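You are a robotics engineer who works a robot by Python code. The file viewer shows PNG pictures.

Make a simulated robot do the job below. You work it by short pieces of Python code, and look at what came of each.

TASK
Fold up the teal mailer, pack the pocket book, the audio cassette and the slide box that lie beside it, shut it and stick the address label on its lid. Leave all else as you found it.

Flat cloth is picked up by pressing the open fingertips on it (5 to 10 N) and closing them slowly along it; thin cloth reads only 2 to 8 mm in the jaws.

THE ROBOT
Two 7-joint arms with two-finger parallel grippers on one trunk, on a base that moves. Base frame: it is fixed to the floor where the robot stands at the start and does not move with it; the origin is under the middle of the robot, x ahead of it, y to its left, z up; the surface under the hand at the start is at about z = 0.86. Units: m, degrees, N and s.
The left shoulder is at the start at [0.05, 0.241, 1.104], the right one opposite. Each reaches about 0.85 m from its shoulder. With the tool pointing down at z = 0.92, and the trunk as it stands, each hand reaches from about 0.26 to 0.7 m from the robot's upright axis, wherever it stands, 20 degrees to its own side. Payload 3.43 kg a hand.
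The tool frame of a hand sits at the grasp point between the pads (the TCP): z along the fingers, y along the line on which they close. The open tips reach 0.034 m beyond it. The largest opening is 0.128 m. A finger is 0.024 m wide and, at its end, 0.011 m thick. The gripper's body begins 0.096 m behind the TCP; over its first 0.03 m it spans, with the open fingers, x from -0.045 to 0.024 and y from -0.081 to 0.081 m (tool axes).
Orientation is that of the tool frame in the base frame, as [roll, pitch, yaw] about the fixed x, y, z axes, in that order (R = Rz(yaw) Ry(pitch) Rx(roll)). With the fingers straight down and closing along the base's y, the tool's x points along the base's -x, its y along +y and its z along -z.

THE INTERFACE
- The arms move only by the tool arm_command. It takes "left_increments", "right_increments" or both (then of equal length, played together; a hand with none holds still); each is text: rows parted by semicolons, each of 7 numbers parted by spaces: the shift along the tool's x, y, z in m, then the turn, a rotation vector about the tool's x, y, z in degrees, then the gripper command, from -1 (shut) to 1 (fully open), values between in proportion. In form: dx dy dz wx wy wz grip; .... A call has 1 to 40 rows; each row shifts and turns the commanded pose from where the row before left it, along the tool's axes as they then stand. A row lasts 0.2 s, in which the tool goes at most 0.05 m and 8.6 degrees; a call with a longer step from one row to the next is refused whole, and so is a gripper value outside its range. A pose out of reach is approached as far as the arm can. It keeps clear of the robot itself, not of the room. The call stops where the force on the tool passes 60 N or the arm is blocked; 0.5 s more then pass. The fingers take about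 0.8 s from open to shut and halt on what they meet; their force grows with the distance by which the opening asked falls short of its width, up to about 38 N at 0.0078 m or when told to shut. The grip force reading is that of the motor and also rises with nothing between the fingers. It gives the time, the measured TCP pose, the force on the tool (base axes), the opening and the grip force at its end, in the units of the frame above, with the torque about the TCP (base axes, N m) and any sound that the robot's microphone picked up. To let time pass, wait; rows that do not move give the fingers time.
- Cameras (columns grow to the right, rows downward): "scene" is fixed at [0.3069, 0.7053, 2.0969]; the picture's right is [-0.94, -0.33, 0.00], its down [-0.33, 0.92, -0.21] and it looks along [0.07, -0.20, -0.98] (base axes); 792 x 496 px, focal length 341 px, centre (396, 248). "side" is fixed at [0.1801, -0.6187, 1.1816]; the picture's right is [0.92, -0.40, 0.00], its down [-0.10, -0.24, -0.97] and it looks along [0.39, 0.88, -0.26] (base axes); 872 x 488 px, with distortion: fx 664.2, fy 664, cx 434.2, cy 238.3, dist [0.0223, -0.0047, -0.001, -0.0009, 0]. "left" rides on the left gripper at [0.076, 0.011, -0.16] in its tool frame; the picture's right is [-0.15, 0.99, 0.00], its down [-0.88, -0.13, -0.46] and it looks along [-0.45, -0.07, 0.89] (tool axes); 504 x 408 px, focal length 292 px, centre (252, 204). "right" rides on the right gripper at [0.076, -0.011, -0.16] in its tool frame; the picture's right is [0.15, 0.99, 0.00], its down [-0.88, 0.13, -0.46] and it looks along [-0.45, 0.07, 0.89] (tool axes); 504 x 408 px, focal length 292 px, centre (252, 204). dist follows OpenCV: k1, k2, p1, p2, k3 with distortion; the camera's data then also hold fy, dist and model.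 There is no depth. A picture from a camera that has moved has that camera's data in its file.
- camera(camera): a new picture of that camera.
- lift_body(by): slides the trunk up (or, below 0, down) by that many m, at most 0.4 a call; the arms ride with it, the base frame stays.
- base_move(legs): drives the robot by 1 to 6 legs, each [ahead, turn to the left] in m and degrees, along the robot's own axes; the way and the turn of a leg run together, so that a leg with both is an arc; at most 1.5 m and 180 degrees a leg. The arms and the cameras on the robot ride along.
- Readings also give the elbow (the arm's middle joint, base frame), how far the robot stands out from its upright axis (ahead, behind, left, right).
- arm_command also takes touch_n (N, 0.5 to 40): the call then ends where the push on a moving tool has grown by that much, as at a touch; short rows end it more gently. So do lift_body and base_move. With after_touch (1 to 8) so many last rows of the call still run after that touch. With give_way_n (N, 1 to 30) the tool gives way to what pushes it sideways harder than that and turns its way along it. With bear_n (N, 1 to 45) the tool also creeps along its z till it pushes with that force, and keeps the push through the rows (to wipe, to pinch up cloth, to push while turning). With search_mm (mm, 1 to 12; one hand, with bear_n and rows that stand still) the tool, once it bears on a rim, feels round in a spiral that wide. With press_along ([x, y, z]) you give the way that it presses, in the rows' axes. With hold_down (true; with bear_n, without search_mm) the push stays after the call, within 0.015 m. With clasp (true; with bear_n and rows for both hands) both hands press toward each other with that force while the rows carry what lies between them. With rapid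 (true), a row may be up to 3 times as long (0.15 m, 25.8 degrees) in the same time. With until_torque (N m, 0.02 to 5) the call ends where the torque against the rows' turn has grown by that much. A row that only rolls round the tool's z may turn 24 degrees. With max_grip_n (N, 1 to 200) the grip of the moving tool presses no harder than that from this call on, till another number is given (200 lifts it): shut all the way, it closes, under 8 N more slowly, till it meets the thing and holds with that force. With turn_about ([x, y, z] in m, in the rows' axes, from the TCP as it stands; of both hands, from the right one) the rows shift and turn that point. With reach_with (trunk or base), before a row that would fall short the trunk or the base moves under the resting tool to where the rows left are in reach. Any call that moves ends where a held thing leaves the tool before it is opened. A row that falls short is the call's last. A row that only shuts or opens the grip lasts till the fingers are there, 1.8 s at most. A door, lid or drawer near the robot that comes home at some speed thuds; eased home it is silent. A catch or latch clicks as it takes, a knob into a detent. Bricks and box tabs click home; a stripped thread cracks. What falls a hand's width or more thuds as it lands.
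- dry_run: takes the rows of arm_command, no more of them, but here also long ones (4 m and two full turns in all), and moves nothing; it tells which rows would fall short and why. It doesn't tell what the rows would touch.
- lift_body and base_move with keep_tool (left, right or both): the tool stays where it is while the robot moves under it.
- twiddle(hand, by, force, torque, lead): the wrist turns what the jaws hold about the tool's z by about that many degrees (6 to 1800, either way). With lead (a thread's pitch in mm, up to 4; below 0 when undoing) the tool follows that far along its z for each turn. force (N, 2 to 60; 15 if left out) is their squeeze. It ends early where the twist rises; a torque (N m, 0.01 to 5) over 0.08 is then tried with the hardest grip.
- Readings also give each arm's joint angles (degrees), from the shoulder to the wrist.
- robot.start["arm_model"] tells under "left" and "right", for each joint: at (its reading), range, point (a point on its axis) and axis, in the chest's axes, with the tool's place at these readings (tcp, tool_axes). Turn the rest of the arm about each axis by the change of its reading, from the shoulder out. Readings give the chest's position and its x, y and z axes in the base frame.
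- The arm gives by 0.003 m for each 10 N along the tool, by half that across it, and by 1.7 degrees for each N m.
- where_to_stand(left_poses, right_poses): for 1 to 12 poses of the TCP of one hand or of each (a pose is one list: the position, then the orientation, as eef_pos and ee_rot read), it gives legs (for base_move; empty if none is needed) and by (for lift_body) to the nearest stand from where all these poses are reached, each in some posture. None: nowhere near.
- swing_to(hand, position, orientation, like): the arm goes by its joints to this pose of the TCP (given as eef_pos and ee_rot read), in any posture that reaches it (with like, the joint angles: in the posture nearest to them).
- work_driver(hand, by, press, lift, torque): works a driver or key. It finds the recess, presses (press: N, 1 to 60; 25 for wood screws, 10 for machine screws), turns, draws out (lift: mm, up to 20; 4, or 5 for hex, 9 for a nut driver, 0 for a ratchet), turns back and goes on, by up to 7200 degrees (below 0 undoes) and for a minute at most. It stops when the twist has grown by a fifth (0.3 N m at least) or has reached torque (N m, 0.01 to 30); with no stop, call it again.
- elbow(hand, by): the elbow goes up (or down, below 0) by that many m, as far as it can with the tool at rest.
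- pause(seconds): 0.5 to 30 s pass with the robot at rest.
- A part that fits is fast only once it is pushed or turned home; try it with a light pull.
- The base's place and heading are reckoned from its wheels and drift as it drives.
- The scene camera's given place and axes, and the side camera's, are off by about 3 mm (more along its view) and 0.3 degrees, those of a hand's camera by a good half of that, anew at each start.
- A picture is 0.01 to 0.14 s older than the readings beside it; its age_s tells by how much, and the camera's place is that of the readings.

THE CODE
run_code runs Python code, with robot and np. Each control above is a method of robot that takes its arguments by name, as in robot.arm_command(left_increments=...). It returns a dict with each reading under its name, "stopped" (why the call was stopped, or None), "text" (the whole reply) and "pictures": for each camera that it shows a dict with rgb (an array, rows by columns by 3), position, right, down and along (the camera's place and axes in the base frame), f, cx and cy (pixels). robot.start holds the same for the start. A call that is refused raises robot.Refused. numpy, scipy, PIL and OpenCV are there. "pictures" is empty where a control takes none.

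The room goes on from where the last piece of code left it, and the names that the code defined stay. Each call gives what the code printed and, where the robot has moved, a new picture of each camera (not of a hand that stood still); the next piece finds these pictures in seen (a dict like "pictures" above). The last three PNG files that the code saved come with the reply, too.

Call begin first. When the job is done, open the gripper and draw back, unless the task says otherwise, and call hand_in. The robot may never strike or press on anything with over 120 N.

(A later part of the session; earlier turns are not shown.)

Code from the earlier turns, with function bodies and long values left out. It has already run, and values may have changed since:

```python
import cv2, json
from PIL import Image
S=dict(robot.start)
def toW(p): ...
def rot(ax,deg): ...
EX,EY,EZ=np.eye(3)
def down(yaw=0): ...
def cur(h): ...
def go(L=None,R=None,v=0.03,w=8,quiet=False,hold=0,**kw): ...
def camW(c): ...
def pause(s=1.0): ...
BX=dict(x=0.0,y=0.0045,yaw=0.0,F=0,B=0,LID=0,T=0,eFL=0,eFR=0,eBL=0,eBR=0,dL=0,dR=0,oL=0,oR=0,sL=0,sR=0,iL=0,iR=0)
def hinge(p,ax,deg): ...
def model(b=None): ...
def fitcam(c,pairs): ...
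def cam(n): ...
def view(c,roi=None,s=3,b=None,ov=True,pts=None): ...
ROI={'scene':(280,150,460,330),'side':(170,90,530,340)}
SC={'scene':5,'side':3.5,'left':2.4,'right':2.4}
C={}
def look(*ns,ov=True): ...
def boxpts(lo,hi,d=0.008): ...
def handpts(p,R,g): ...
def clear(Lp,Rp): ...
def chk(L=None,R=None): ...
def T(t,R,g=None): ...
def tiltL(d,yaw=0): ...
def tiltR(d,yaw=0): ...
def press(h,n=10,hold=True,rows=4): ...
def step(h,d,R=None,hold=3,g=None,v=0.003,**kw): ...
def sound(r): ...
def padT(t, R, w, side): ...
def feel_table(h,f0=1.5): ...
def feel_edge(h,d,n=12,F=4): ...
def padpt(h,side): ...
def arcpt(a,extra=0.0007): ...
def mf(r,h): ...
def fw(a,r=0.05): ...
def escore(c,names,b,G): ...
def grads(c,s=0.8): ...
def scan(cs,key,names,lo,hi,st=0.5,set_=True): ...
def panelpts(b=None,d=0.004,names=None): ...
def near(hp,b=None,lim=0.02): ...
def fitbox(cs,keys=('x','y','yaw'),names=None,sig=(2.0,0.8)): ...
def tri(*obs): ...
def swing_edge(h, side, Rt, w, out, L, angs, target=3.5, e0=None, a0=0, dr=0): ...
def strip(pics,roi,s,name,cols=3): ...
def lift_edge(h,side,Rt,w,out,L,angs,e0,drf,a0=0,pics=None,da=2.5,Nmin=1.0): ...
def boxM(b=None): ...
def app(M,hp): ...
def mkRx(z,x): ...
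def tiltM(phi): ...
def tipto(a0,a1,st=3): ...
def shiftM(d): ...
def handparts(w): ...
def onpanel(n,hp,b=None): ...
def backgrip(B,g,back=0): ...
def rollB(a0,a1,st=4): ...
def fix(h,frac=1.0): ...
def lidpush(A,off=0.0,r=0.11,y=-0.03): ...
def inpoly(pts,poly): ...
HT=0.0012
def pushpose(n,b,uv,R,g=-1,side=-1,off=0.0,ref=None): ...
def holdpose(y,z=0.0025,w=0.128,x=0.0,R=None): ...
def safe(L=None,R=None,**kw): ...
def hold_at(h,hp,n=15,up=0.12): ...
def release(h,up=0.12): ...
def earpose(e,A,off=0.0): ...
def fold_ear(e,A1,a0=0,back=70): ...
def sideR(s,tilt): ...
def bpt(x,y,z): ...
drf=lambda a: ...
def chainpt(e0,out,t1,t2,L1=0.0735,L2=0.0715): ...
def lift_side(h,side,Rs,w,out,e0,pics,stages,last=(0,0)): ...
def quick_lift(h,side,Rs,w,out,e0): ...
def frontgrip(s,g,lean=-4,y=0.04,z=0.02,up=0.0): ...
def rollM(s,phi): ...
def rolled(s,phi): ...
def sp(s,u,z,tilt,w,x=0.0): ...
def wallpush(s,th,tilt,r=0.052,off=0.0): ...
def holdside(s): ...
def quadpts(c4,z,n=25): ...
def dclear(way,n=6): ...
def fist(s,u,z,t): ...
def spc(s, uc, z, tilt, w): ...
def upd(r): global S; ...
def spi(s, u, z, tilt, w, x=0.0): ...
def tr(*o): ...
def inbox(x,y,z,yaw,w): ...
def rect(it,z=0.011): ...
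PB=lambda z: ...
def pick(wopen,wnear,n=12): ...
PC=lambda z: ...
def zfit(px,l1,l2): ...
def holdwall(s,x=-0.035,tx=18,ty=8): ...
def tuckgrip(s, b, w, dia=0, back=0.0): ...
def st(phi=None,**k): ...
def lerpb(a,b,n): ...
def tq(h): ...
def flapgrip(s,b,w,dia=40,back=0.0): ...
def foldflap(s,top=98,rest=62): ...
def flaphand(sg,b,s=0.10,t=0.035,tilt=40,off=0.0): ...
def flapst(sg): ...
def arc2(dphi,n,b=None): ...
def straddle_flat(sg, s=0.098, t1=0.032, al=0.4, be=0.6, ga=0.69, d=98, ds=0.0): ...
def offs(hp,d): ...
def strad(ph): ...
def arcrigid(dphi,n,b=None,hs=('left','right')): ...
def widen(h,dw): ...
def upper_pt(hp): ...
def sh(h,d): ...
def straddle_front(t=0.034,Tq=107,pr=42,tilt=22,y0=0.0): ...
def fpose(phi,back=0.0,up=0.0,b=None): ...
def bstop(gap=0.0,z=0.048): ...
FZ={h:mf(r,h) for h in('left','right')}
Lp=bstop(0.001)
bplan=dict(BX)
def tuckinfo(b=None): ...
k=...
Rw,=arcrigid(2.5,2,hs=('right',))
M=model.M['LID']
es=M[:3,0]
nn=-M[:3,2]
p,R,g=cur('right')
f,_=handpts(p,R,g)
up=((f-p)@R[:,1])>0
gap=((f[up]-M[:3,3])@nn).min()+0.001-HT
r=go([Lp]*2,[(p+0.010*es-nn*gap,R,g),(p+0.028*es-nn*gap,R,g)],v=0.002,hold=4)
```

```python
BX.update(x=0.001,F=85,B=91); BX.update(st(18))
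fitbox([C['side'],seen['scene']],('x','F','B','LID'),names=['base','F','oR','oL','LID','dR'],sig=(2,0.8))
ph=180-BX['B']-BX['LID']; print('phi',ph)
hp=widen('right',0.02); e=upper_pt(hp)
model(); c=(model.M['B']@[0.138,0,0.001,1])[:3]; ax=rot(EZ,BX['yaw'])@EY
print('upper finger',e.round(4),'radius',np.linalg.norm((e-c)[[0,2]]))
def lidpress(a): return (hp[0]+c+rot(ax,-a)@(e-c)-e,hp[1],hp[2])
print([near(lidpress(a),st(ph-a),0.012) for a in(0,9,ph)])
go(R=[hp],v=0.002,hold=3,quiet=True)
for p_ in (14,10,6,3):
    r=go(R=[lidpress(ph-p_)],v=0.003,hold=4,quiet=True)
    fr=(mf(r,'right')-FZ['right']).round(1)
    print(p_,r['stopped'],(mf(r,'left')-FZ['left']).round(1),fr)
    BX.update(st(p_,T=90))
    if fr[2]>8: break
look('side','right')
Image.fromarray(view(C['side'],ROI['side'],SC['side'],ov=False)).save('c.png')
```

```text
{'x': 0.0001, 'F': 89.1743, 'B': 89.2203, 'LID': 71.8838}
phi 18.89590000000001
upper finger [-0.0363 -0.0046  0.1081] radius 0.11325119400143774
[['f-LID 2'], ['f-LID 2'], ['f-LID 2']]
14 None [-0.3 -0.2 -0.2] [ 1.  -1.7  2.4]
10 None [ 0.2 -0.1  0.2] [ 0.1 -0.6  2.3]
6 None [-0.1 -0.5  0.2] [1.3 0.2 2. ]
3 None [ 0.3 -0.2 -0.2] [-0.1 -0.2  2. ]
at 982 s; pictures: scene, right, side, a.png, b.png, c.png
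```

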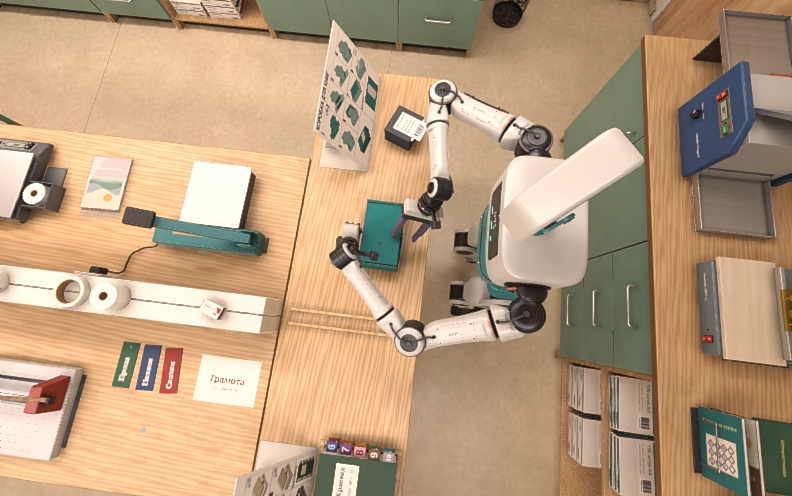

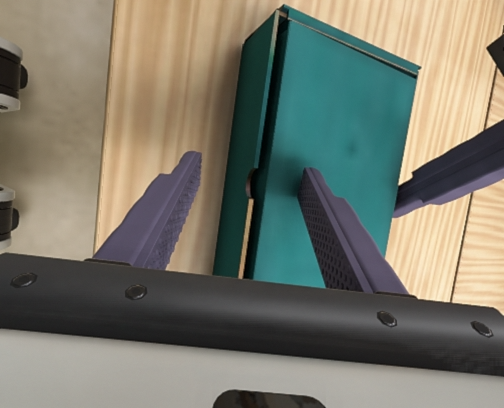

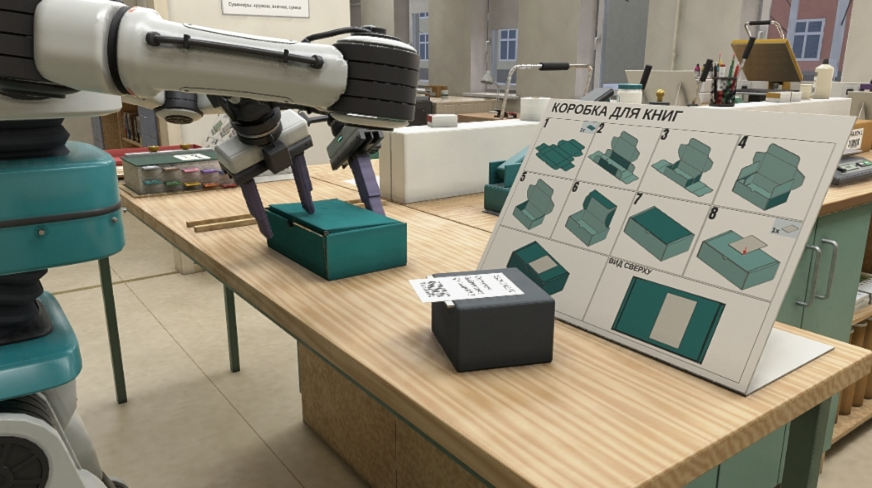

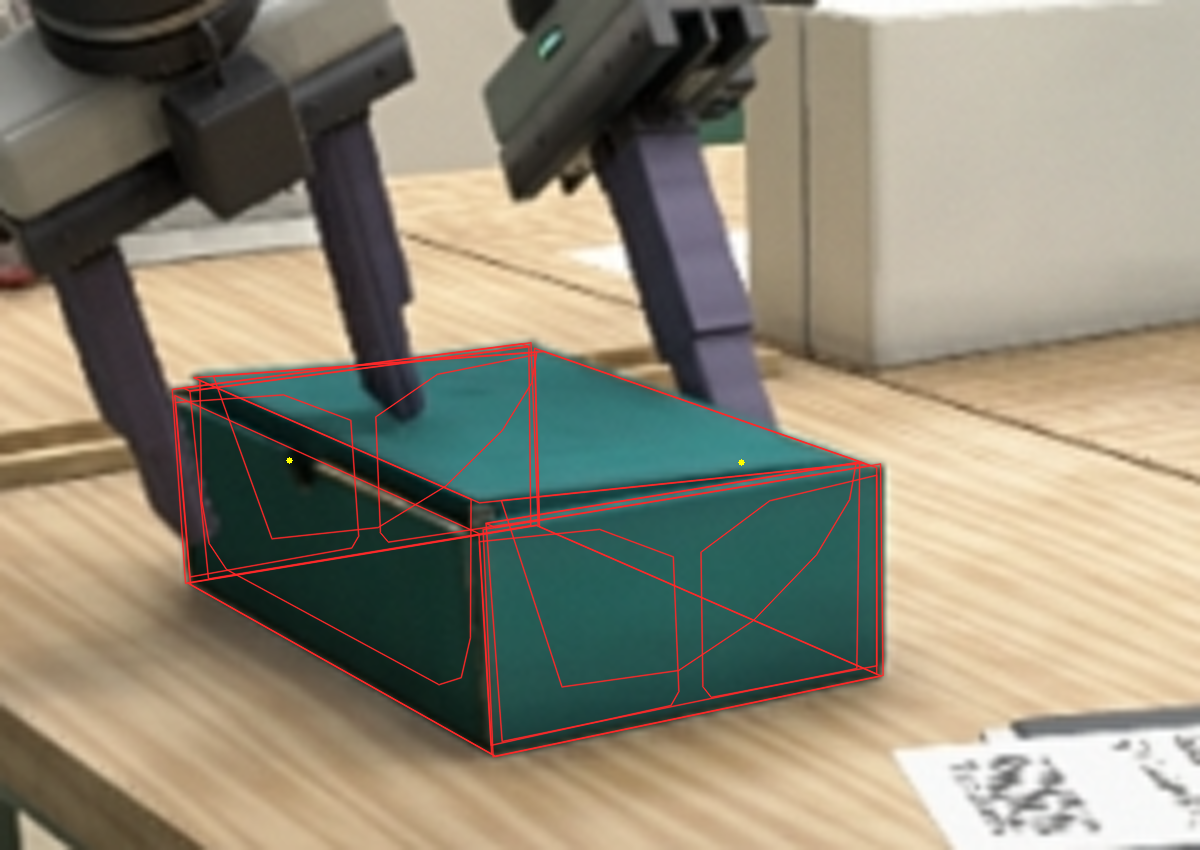

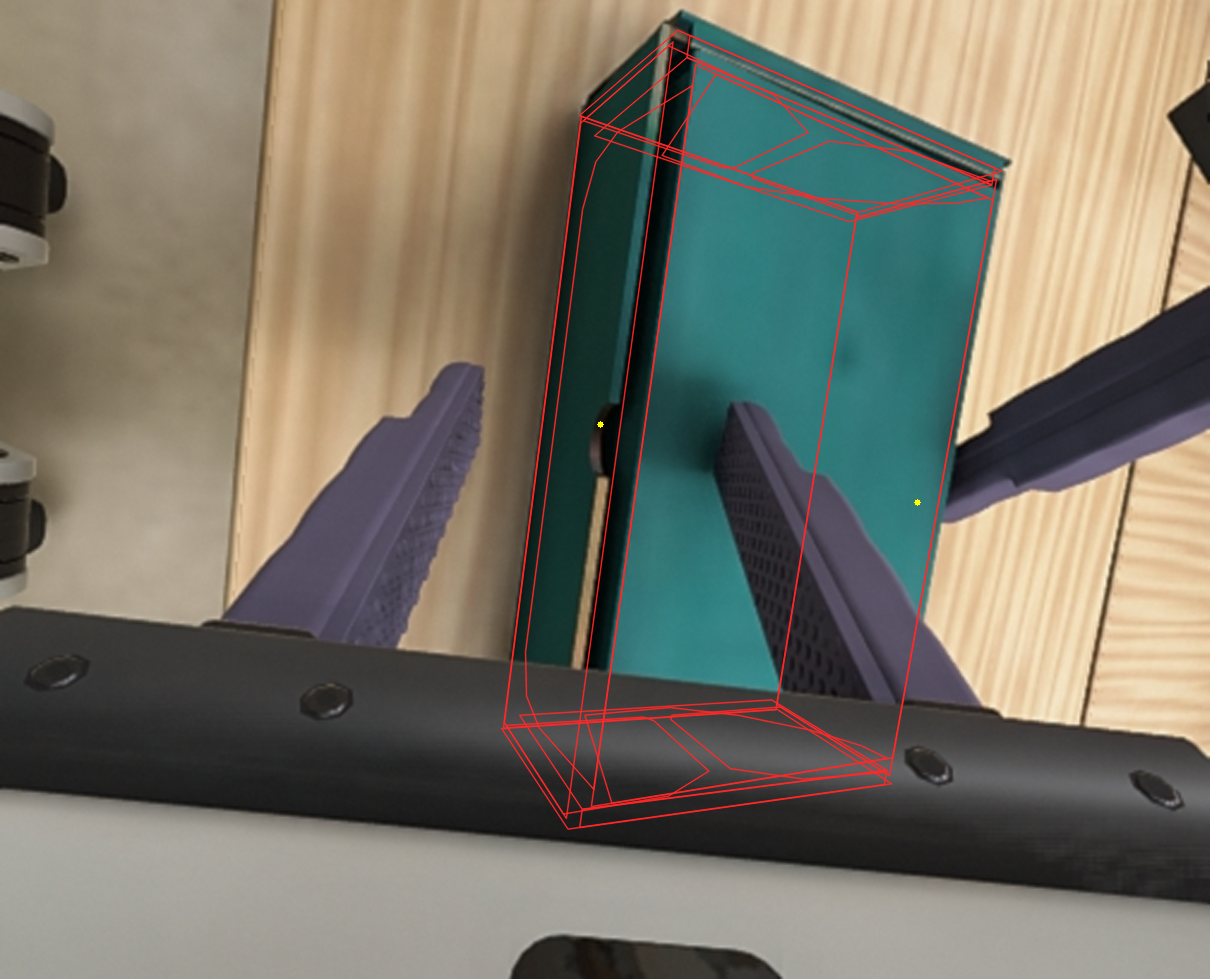

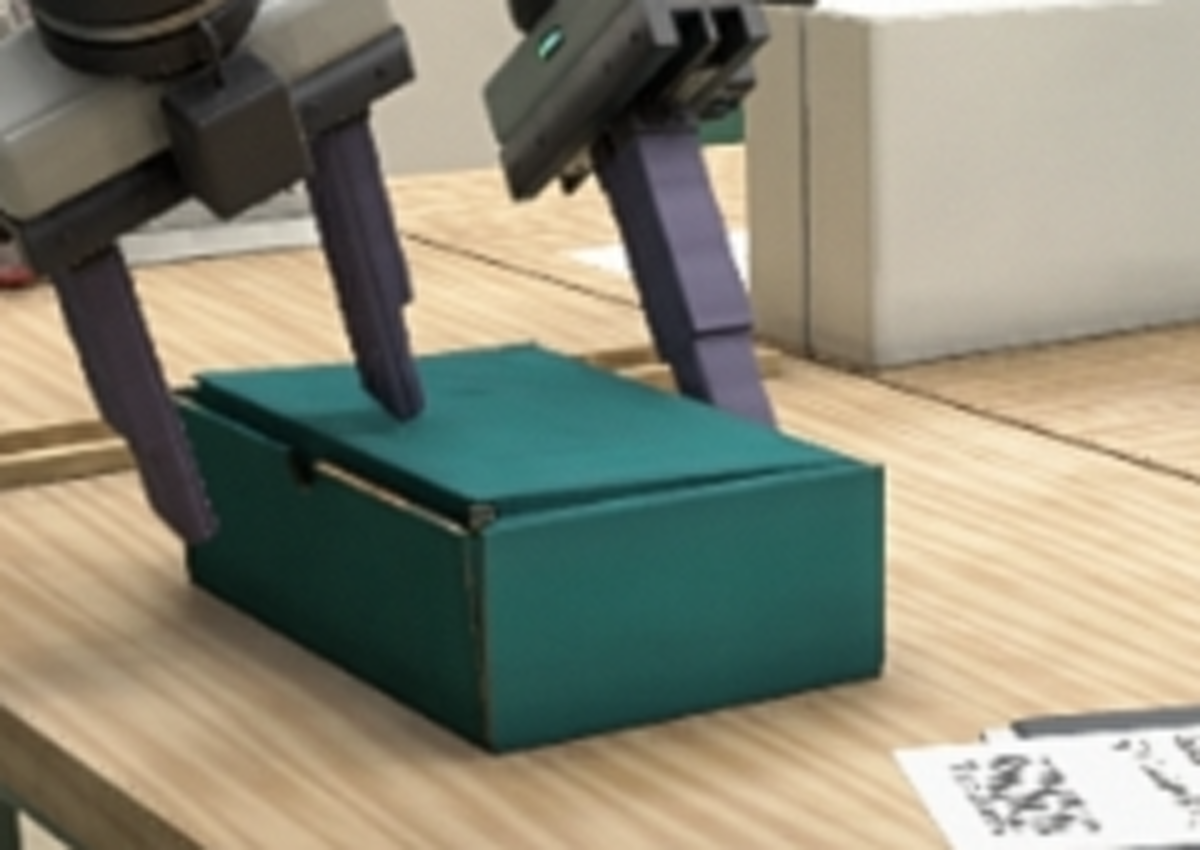

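```python
for p_ in (2,1,0,-1,-2,-2.7,-3.4,-4):
    r=go(R=[lidpress(ph-p_)],v=0.002,hold=4,quiet=True)
    fr=(mf(r,'right')-FZ['right']).round(1)
    print(p_,r['stopped'],(mf(r,'left')-FZ['left']).round(1),fr)
    if fr[2]>6.5: break
C['side']=cam('side'); a=view(C['side'],ROI['side'],SC['side'],ov=False); Image.fromarray(a).save('a.png')
upd(robot.pause(seconds=2))
r=go(R=[sh('right',[0,0,0.025])],v=0.002,hold=4)
upd(robot.pause(seconds=2))
C['side']=cam('side'); Image.fromarray(view(C['side'],ROI['side'],SC['side'],ov=False)).save('b.png')
C['right']=cam('right'); Image.fromarray(view(C['right'],None,2,ov=False)).save('c.png')
```

```text
2 None [ 0.1 -0.3  0. ] [-0.1 -0.1  1.8]
1 None [-0.3  0.1 -0.2] [0.  0.9 1.8]
0 None [ 0.2 -0.4 -0.3] [0.3 0.3 2. ]
-1 None [ 0.1 -0.4 -0.2] [0.7 0.2 2. ]
-2 None [ 0.  -0.3  0.2] [ 0.5 -0.5  3.5]
-2.7 None [-0.1 -0.1 -0.1] [-0.4 -1.2  5.6]
-3.4 None [ 0.2 -0.4 -0.4] [-1.1 -1.5  7.7]
t 995.4 stopped None []
  l tcp [0.0854 0.008  0.0767] tip [ 0.0853 -0.0098  0.0477] z [-0.   -0.52 -0.85] y [ 0.    0.85 -0.52] F [-1.1 -0.3 -0.3] w 0.0 J [  72   21  -70   71  -88   74 -136]
  r tcp [-0.0875 -0.0073  0.1085] tip [-0.0756  0.0053  0.0793] z [ 0.35  0.37 -0.86] y [ 0.93 -0.01  0.37] F [-0.3 -0.1 -0.3] w 0.0682 J [  83   33  -89  131 -121   73    7]
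at 997 s; pictures: scene, right, side, a.png, b.png, c.png
```

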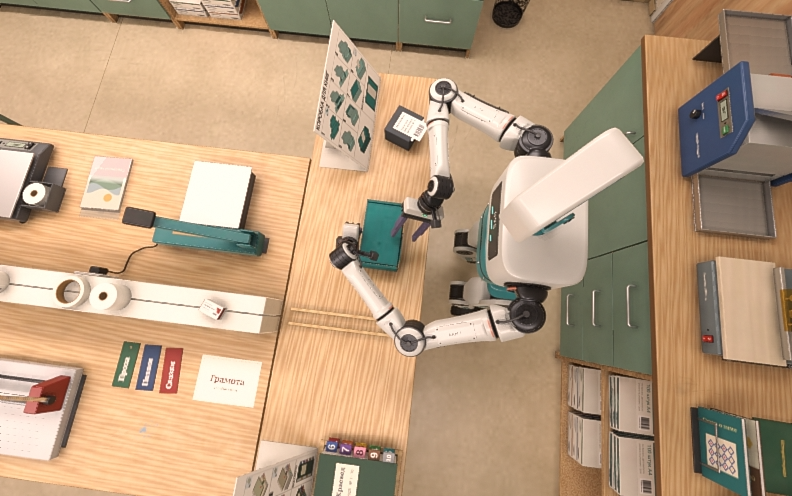

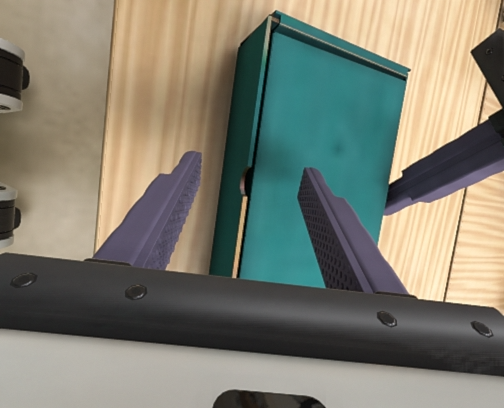

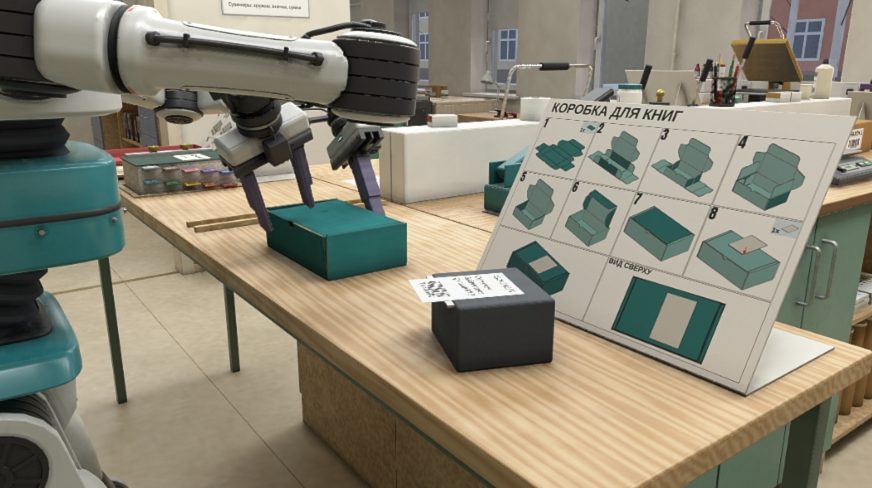

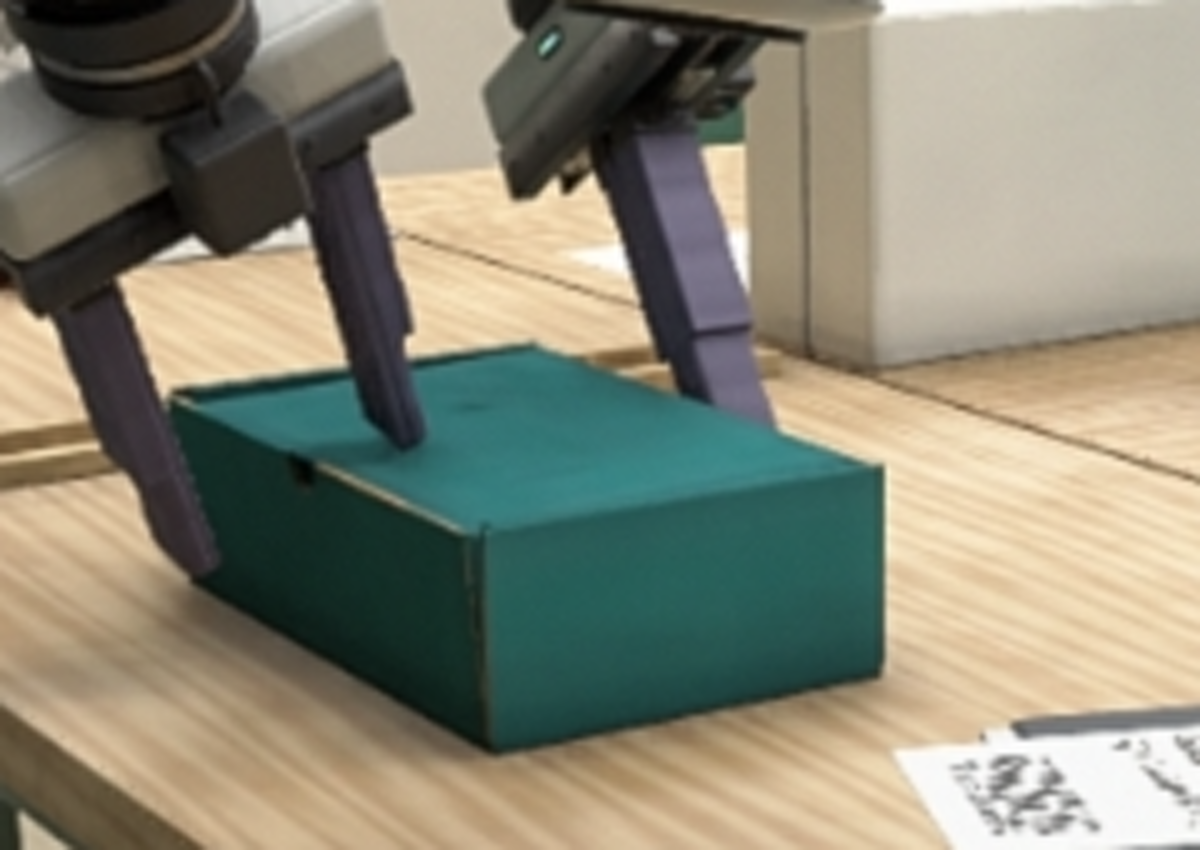

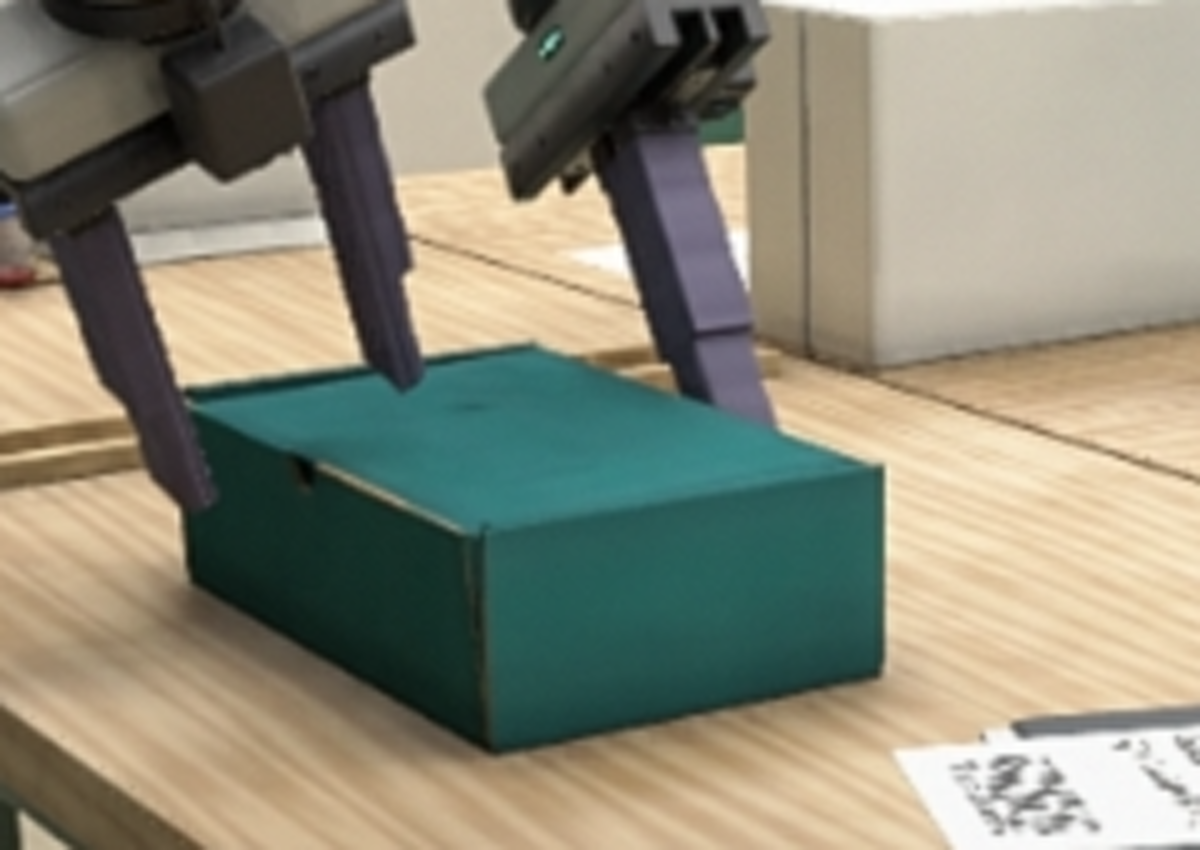

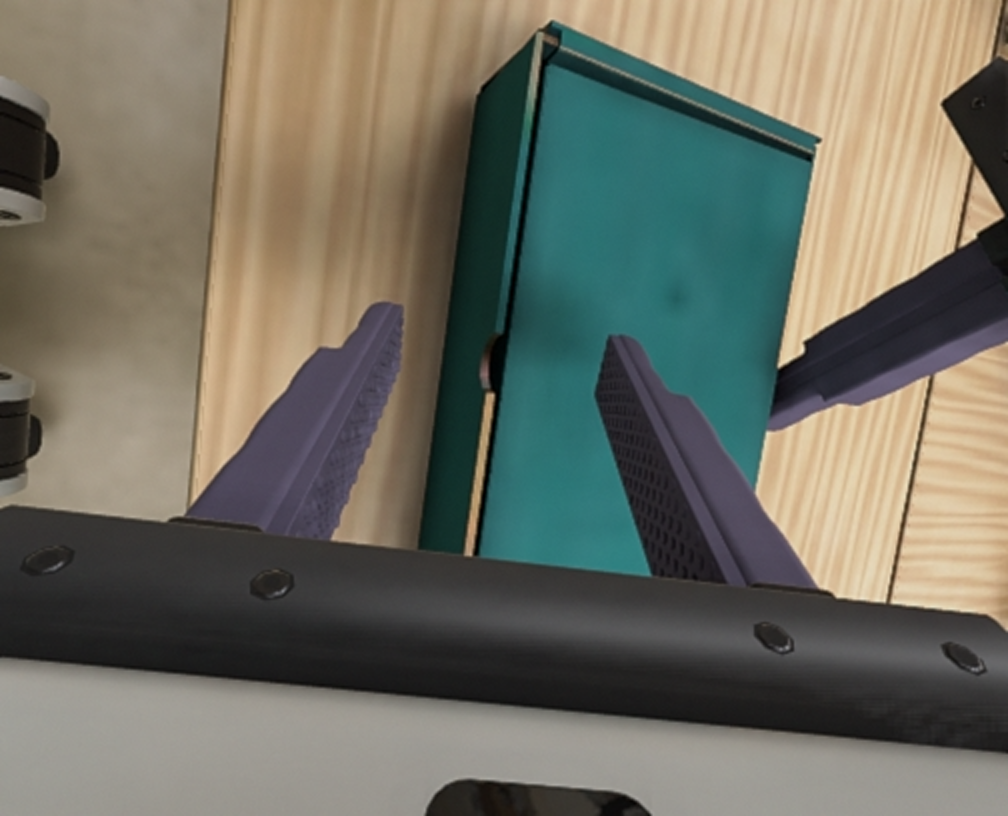

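```python
BX.update(st(-2,T=88)); BX['F']=86.5
r=go(R=[sh('right',[0,0,-0.014]),sh('right',[0.026,0,-0.014])],v=0.004,hold=2,quiet=True)
for i in range(12):
    r=go(R=[sh('right',[0.002 if i<5 else 0.0012,0,0])],v=0.002,hold=3,quiet=True)
    fr=(mf(r,'right')-FZ['right']).round(1); print(i,(mf(r,'left')-FZ['left']).round(1),fr)
    if fr[0]<-4: break
C['right']=cam('right'); Image.fromarray(view(C['right'],None,2,ov=False)).save('a.png')
go([sh('left',[0.015,0,0])],[sh('right',[-0.02,0,0.002])],v=0.003,hold=2,quiet=True)
go([sh('left',[0,0.03,0.06]),T([0.0,0.22,0.18],tiltL(30),-1)],[sh('right',[0,-0.02,0.05]),sh('right',[0.03,-0.1,0.1])],v=0.02,hold=3)
C['side']=cam('side'); Image.fromarray(view(C['side'],ROI['side'],SC['side'],ov=False)).save('b.png')
```

```text
0 [-0.2  0.1 -0.1] [ 0.2 -0.1  0.3]
1 [ 0.1 -0.2  0. ] [ 0.6 -0.2  0.1]
2 [ 0.1 -0.2 -0.2] [ 0.1 -0.6 -0.2]
3 [ 0.1 -0.2 -0.5] [-1.1  0.   0.5]
4 [ 0.1 -0.2  0. ] [-1.3 -0.7  0.4]
5 [ 0.8  0.3 -0.1] [-2.1 -0.3  0.2]
6 [ 2.1 -0.3 -0.4] [-3.1  0.1  2.2]
7 [ 2.8 -0.1  0.1] [-3.7 -0.2  2.5]
8 [ 2.8 -0.8  0.1] [-3.7  0.5  0.6]
9 [ 2.3 -0.5  0.3] [-3.8  0.2  0.3]
10 [ 3.7 -0.1 -0.1] [-4.8 -0.2  0.6]
t 1016.0 stopped None []
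  l tcp [-0.0006  0.236   0.2122] tip [-0.0006  0.219   0.1827] z [ 0.   -0.5  -0.87] y [-0.01  0.87 -0.5 ] F [-0.7  0.8 -0.4] w 0.0 J [  76   58  -57   96  -71   93 -140]
  r tcp [-0.0351 -0.1066  0.1959] tip [-0.0232 -0.0941  0.1667] z [ 0.35  0.37 -0.86] y [ 0.93 -0.01  0.38] F [ 0.1 -0.5 -0.7] w 0.0682 J [ 90  52 -78 126 -98  73 -18]
at 1016 s; pictures: scene, right, left, side, a.png, b.png
```

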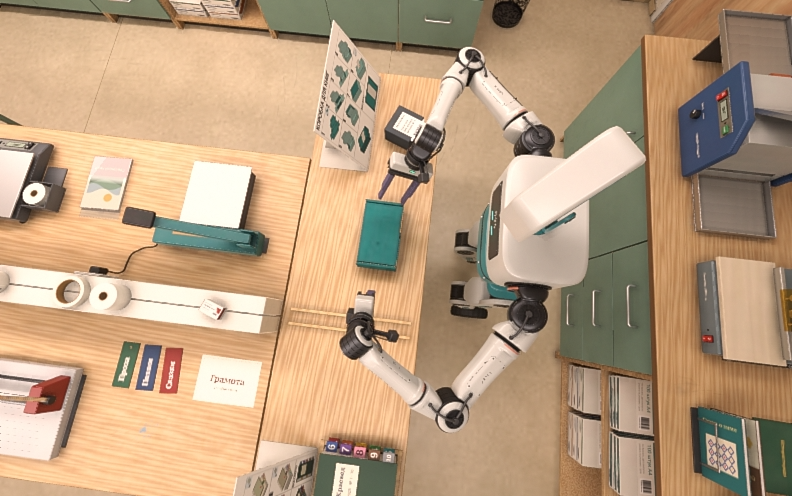

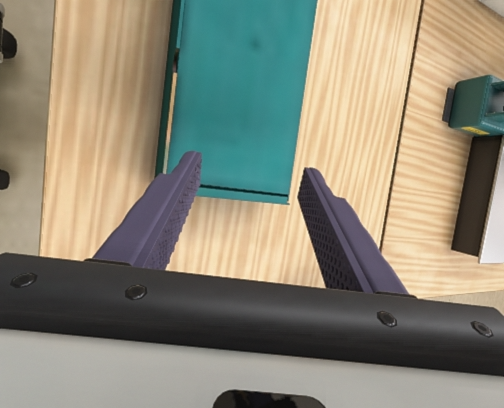

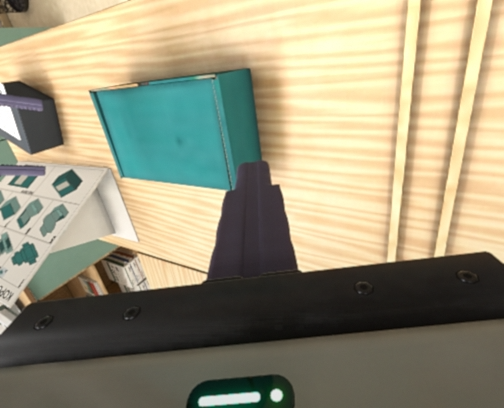

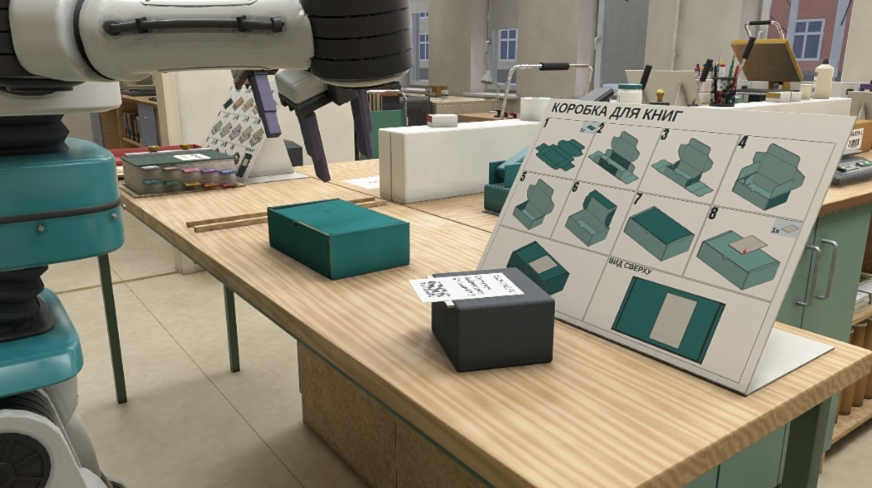

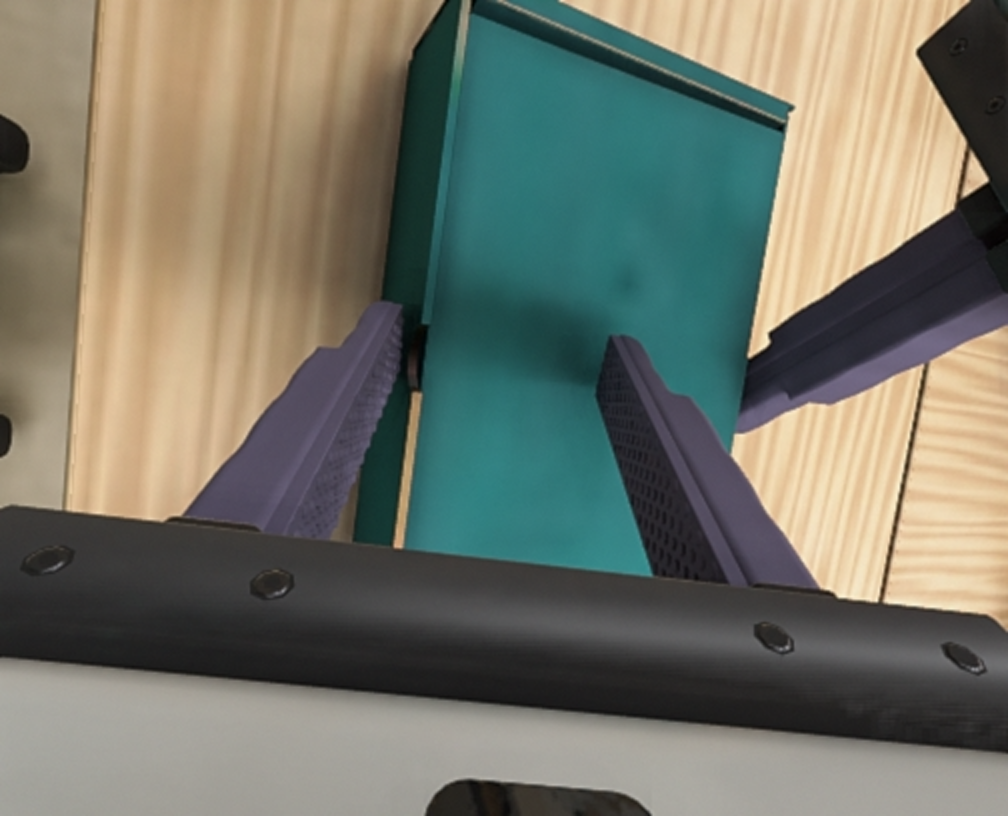

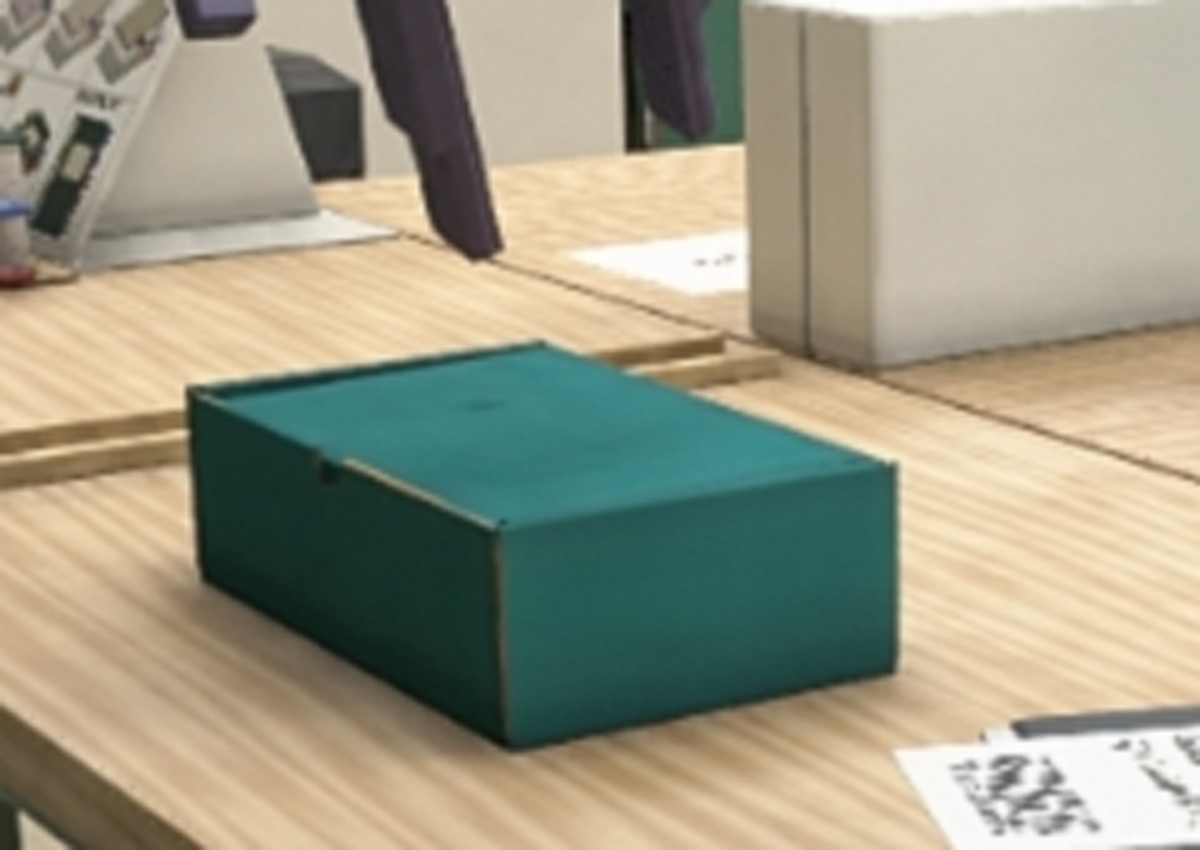

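```python
for n in('scene','side','left','right'): C[n]=seen[n]
BX.update(x=0.005,F=90,B=90); BX.update(st(-2,T=90))
fitbox([C['scene'],C['side'],C['left'],C['right']],('x','y','yaw'),names=['base','F','oL','oR','LID'],sig=(2,0.8))
Rl=rot(EZ,-22)@rot(EY,-15)@down(0)
print(Rl.round(2))
way=[T([-0.06,-0.25,0.19],tiltR(15,-30),1),T([-0.06,-0.42,0.15],Rl,1)]
print(dclear(way))
r=safe(R=way,v=0.025,w=7,hold=3)
print(toW(S['right_elbow']))
C['r1']=cam('right'); C['side']=cam('side')
Image.fromarray(view(C['r1'],None,2.5,ov=False)).save('a.png')
Image.fromarray(view(C['side'],(395,245,575,385),7,ov=False)).save('b.png')
Image.fromarray(view(C['side'],(490,190,810,380),4,ov=False)).save('c.png')
```

```text
{'x': 0.0178, 'y': 0.0118, 'yaw': -0.2406}
[[-0.9   0.37  0.24]
 [ 0.36  0.93 -0.1 ]
 [-0.26  0.   -0.97]]
[0.067]
t 1019.9 stopped None []
  l tcp [-0.0009  0.2359  0.2123] tip [-0.0008  0.219   0.1828] z [ 0.   -0.5  -0.87] y [-0.01  0.87 -0.5 ] F [-0.4 -0.5  0.5] w 0.0 J [  77   58  -58   96  -71   94 -140]
  r tcp [-0.0695 -0.4178  0.1823] tip [-0.0612 -0.4211  0.1495] z [ 0.24 -0.1  -0.97] y [0.38 0.92 0.  ] F [-0.3  0.4 -0.6] w 0.1278 J [  87   85  -72  121  -95   95 -123]
[-0.37492876 -0.55088611  0.3396    ]
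at 1020 s; pictures: scene, right, side, a.png, b.png, c.png
```

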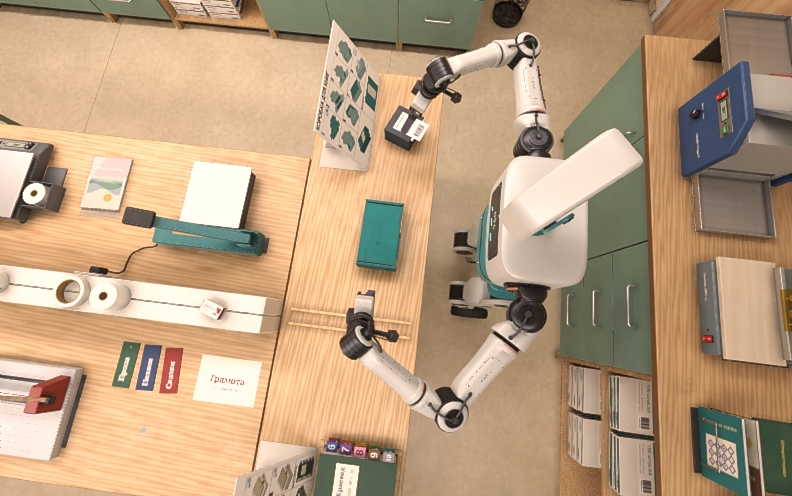

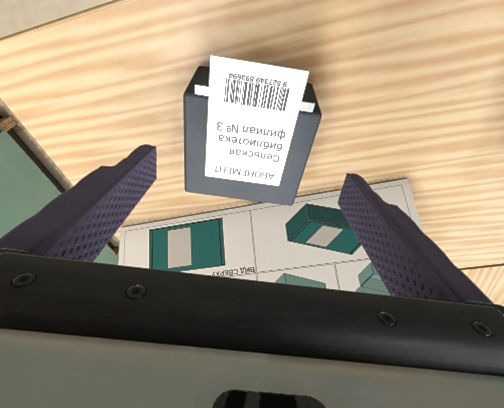

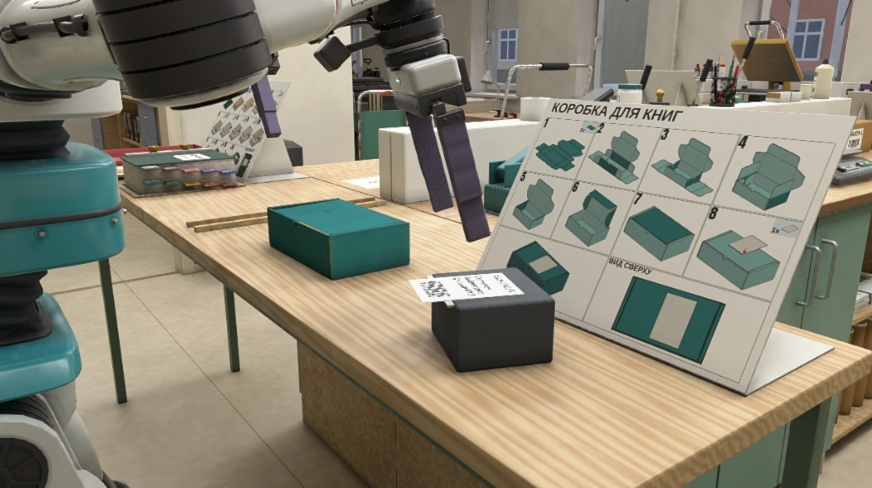

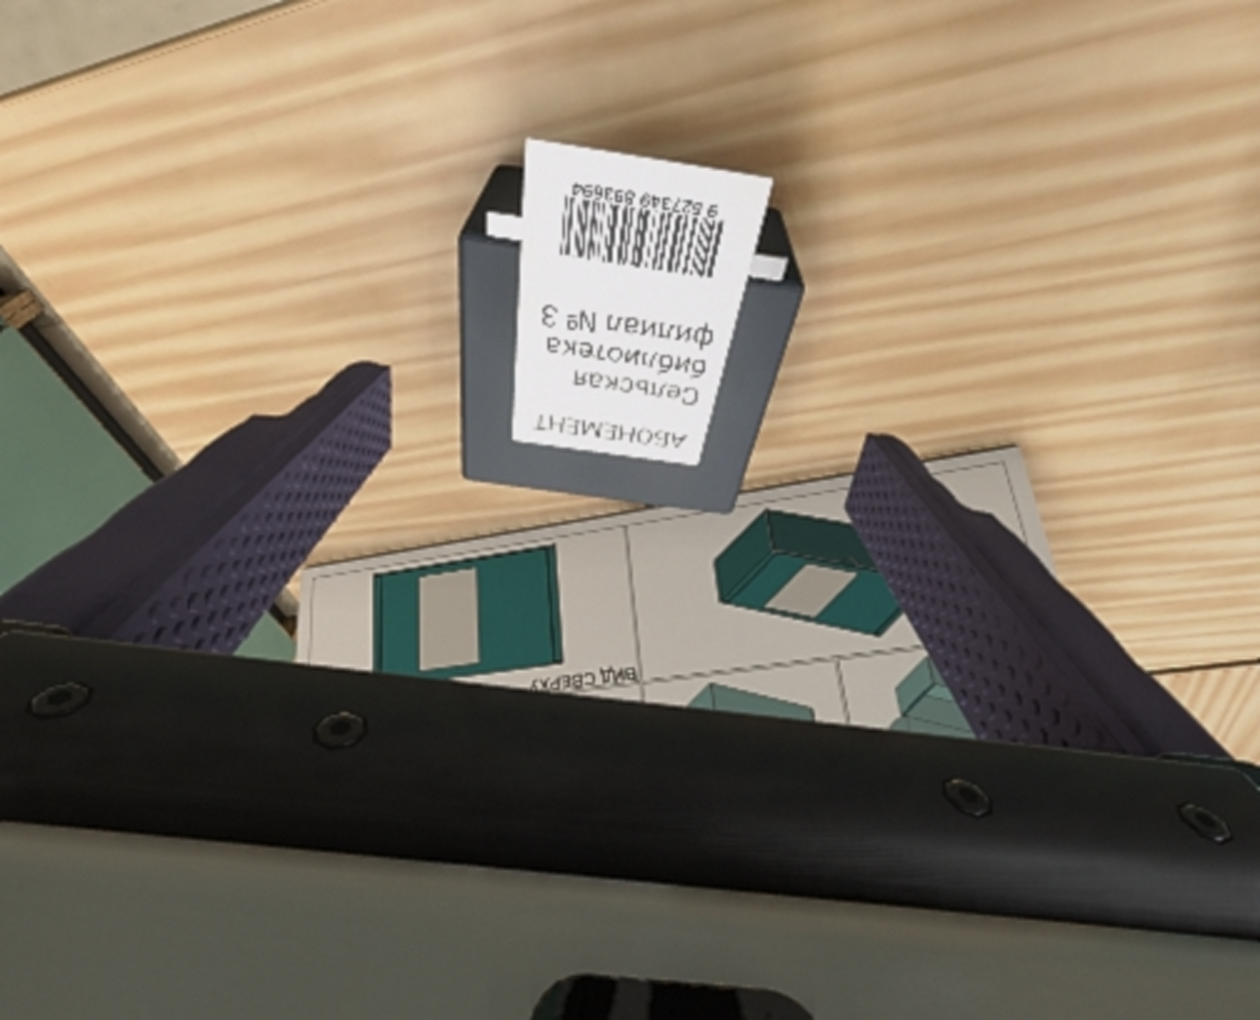

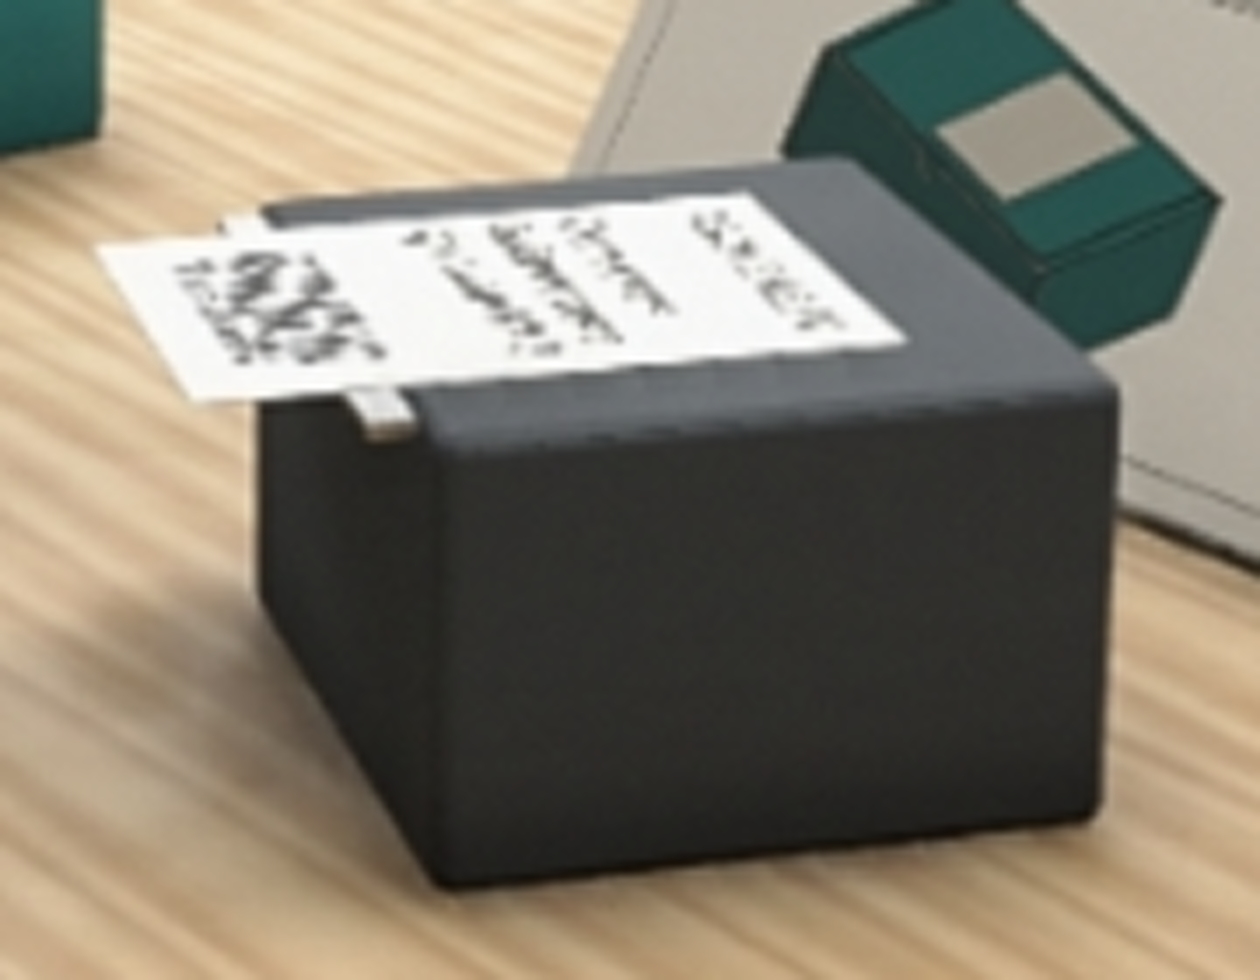

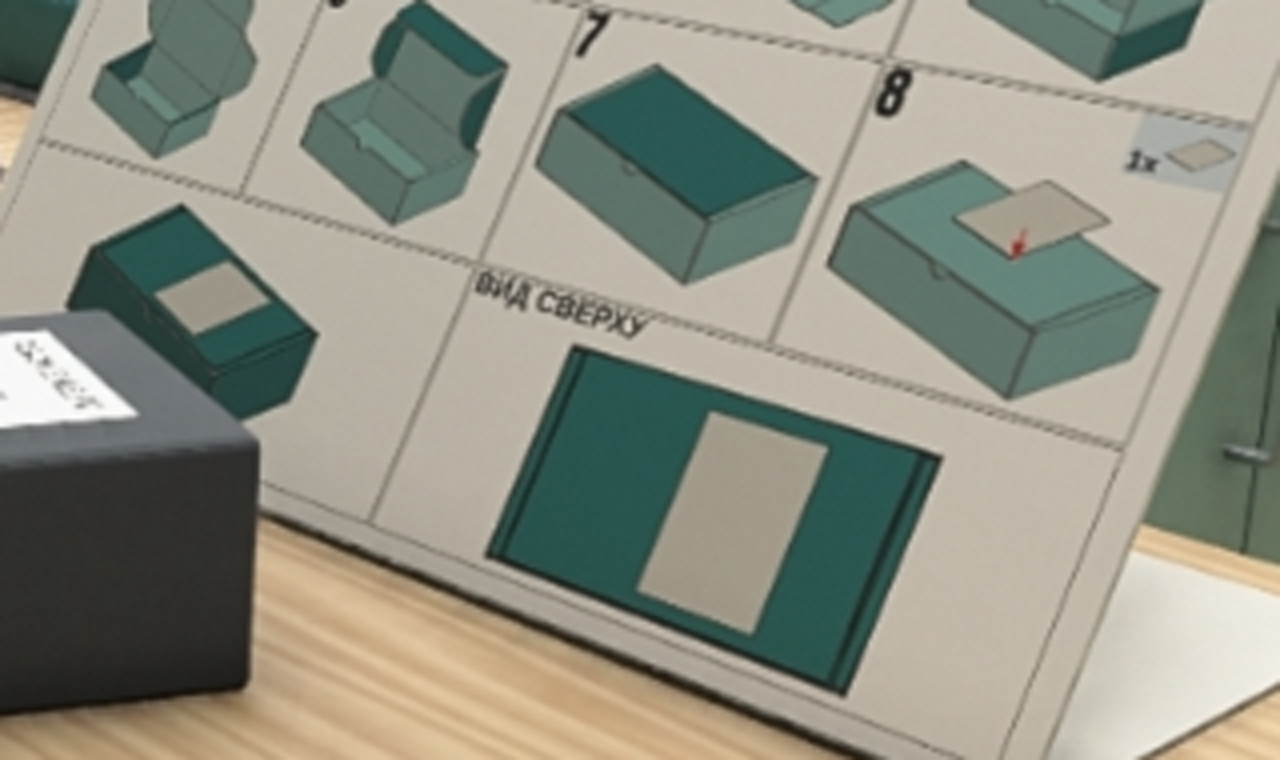

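```python
rp=lambda u,v:(u/2.5,v/2.5); sp_=lambda u,v:(395+u/7,245+v/7)
pairs={'frontR':((527,138),(192,405)),'frontL':((773,179),(94,245)),'backR':((513,440),(906,342)),'backL':((699,466),(750,194)),'barR':((487,211),(366,425)),'barL':((787,258),(220,218))}
LP={}
for k,(a,b) in pairs.items():
    o=tri((C['r1'],*rp(*a)),(C['side'],*sp_(*b))); print(k,o); LP[k]=np.array(o[0] if isinstance(o,tuple) else o)
print('width',np.linalg.norm(LP['frontR']-LP['frontL']),np.linalg.norm(LP['backR']-LP['backL']),'len',np.linalg.norm(LP['frontR']-LP['backR']),np.linalg.norm(LP['frontL']-LP['backL']))
src=np.float32([(575,345),(943,457),(845,695),(487,555)])/4+np.float32([490,190])
dst=np.float32([(100,100),(100+237*4,100),(100+237*4,100+140*4),(100,100+140*4)])
Hm=cv2.getPerspectiveTransform(src.astype(np.float32)-0.375,dst)
Image.fromarray(cv2.warpPerspective(C['side']['rgb'],Hm,(1150,760),flags=cv2.INTER_CUBIC)).save('a.png')
q=cv2.perspectiveTransform((np.float32([[(709,410),(828,448),(752,633),(637,591)]])/4+np.float32([490,190])-0.375).astype(np.float32),Hm)[0]
print(((q-100)/4-[118.5,70]).round(1))
```

```text
frontR (array([-0.1241, -0.4398,  0.0748]), [[-0.3, 1.9], [-1.2, 0.4]])
frontL (array([-0.0942, -0.3683,  0.0746]), [[-0.7, 2.3], [-1.4, 0.4]])
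backR (array([-0.0176, -0.4834,  0.0752]), [[-0.0, 0.2], [-0.1, 0.1]])
backL (array([ 0.0136, -0.4115,  0.0744]), [[-0.1, 0.6], [-0.4, 0.3]])
barR (array([-0.1063, -0.4601,  0.0739]), [[-0.2, 1.3], [-0.9, 0.4]])
barL (array([-0.0671, -0.3665,  0.0735]), [[-0.6, 1.9], [-1.2, 0.5]])
width 0.07750032257997383 0.07838169429146069 len 0.11507984184903974 0.11613406046461994
[[-19.4 -56.3]
 [ 56.4 -55.9]
 [ 56.7  56.6]
 [-17.5  57.7]]
at 1020 s; pictures: a.png
```

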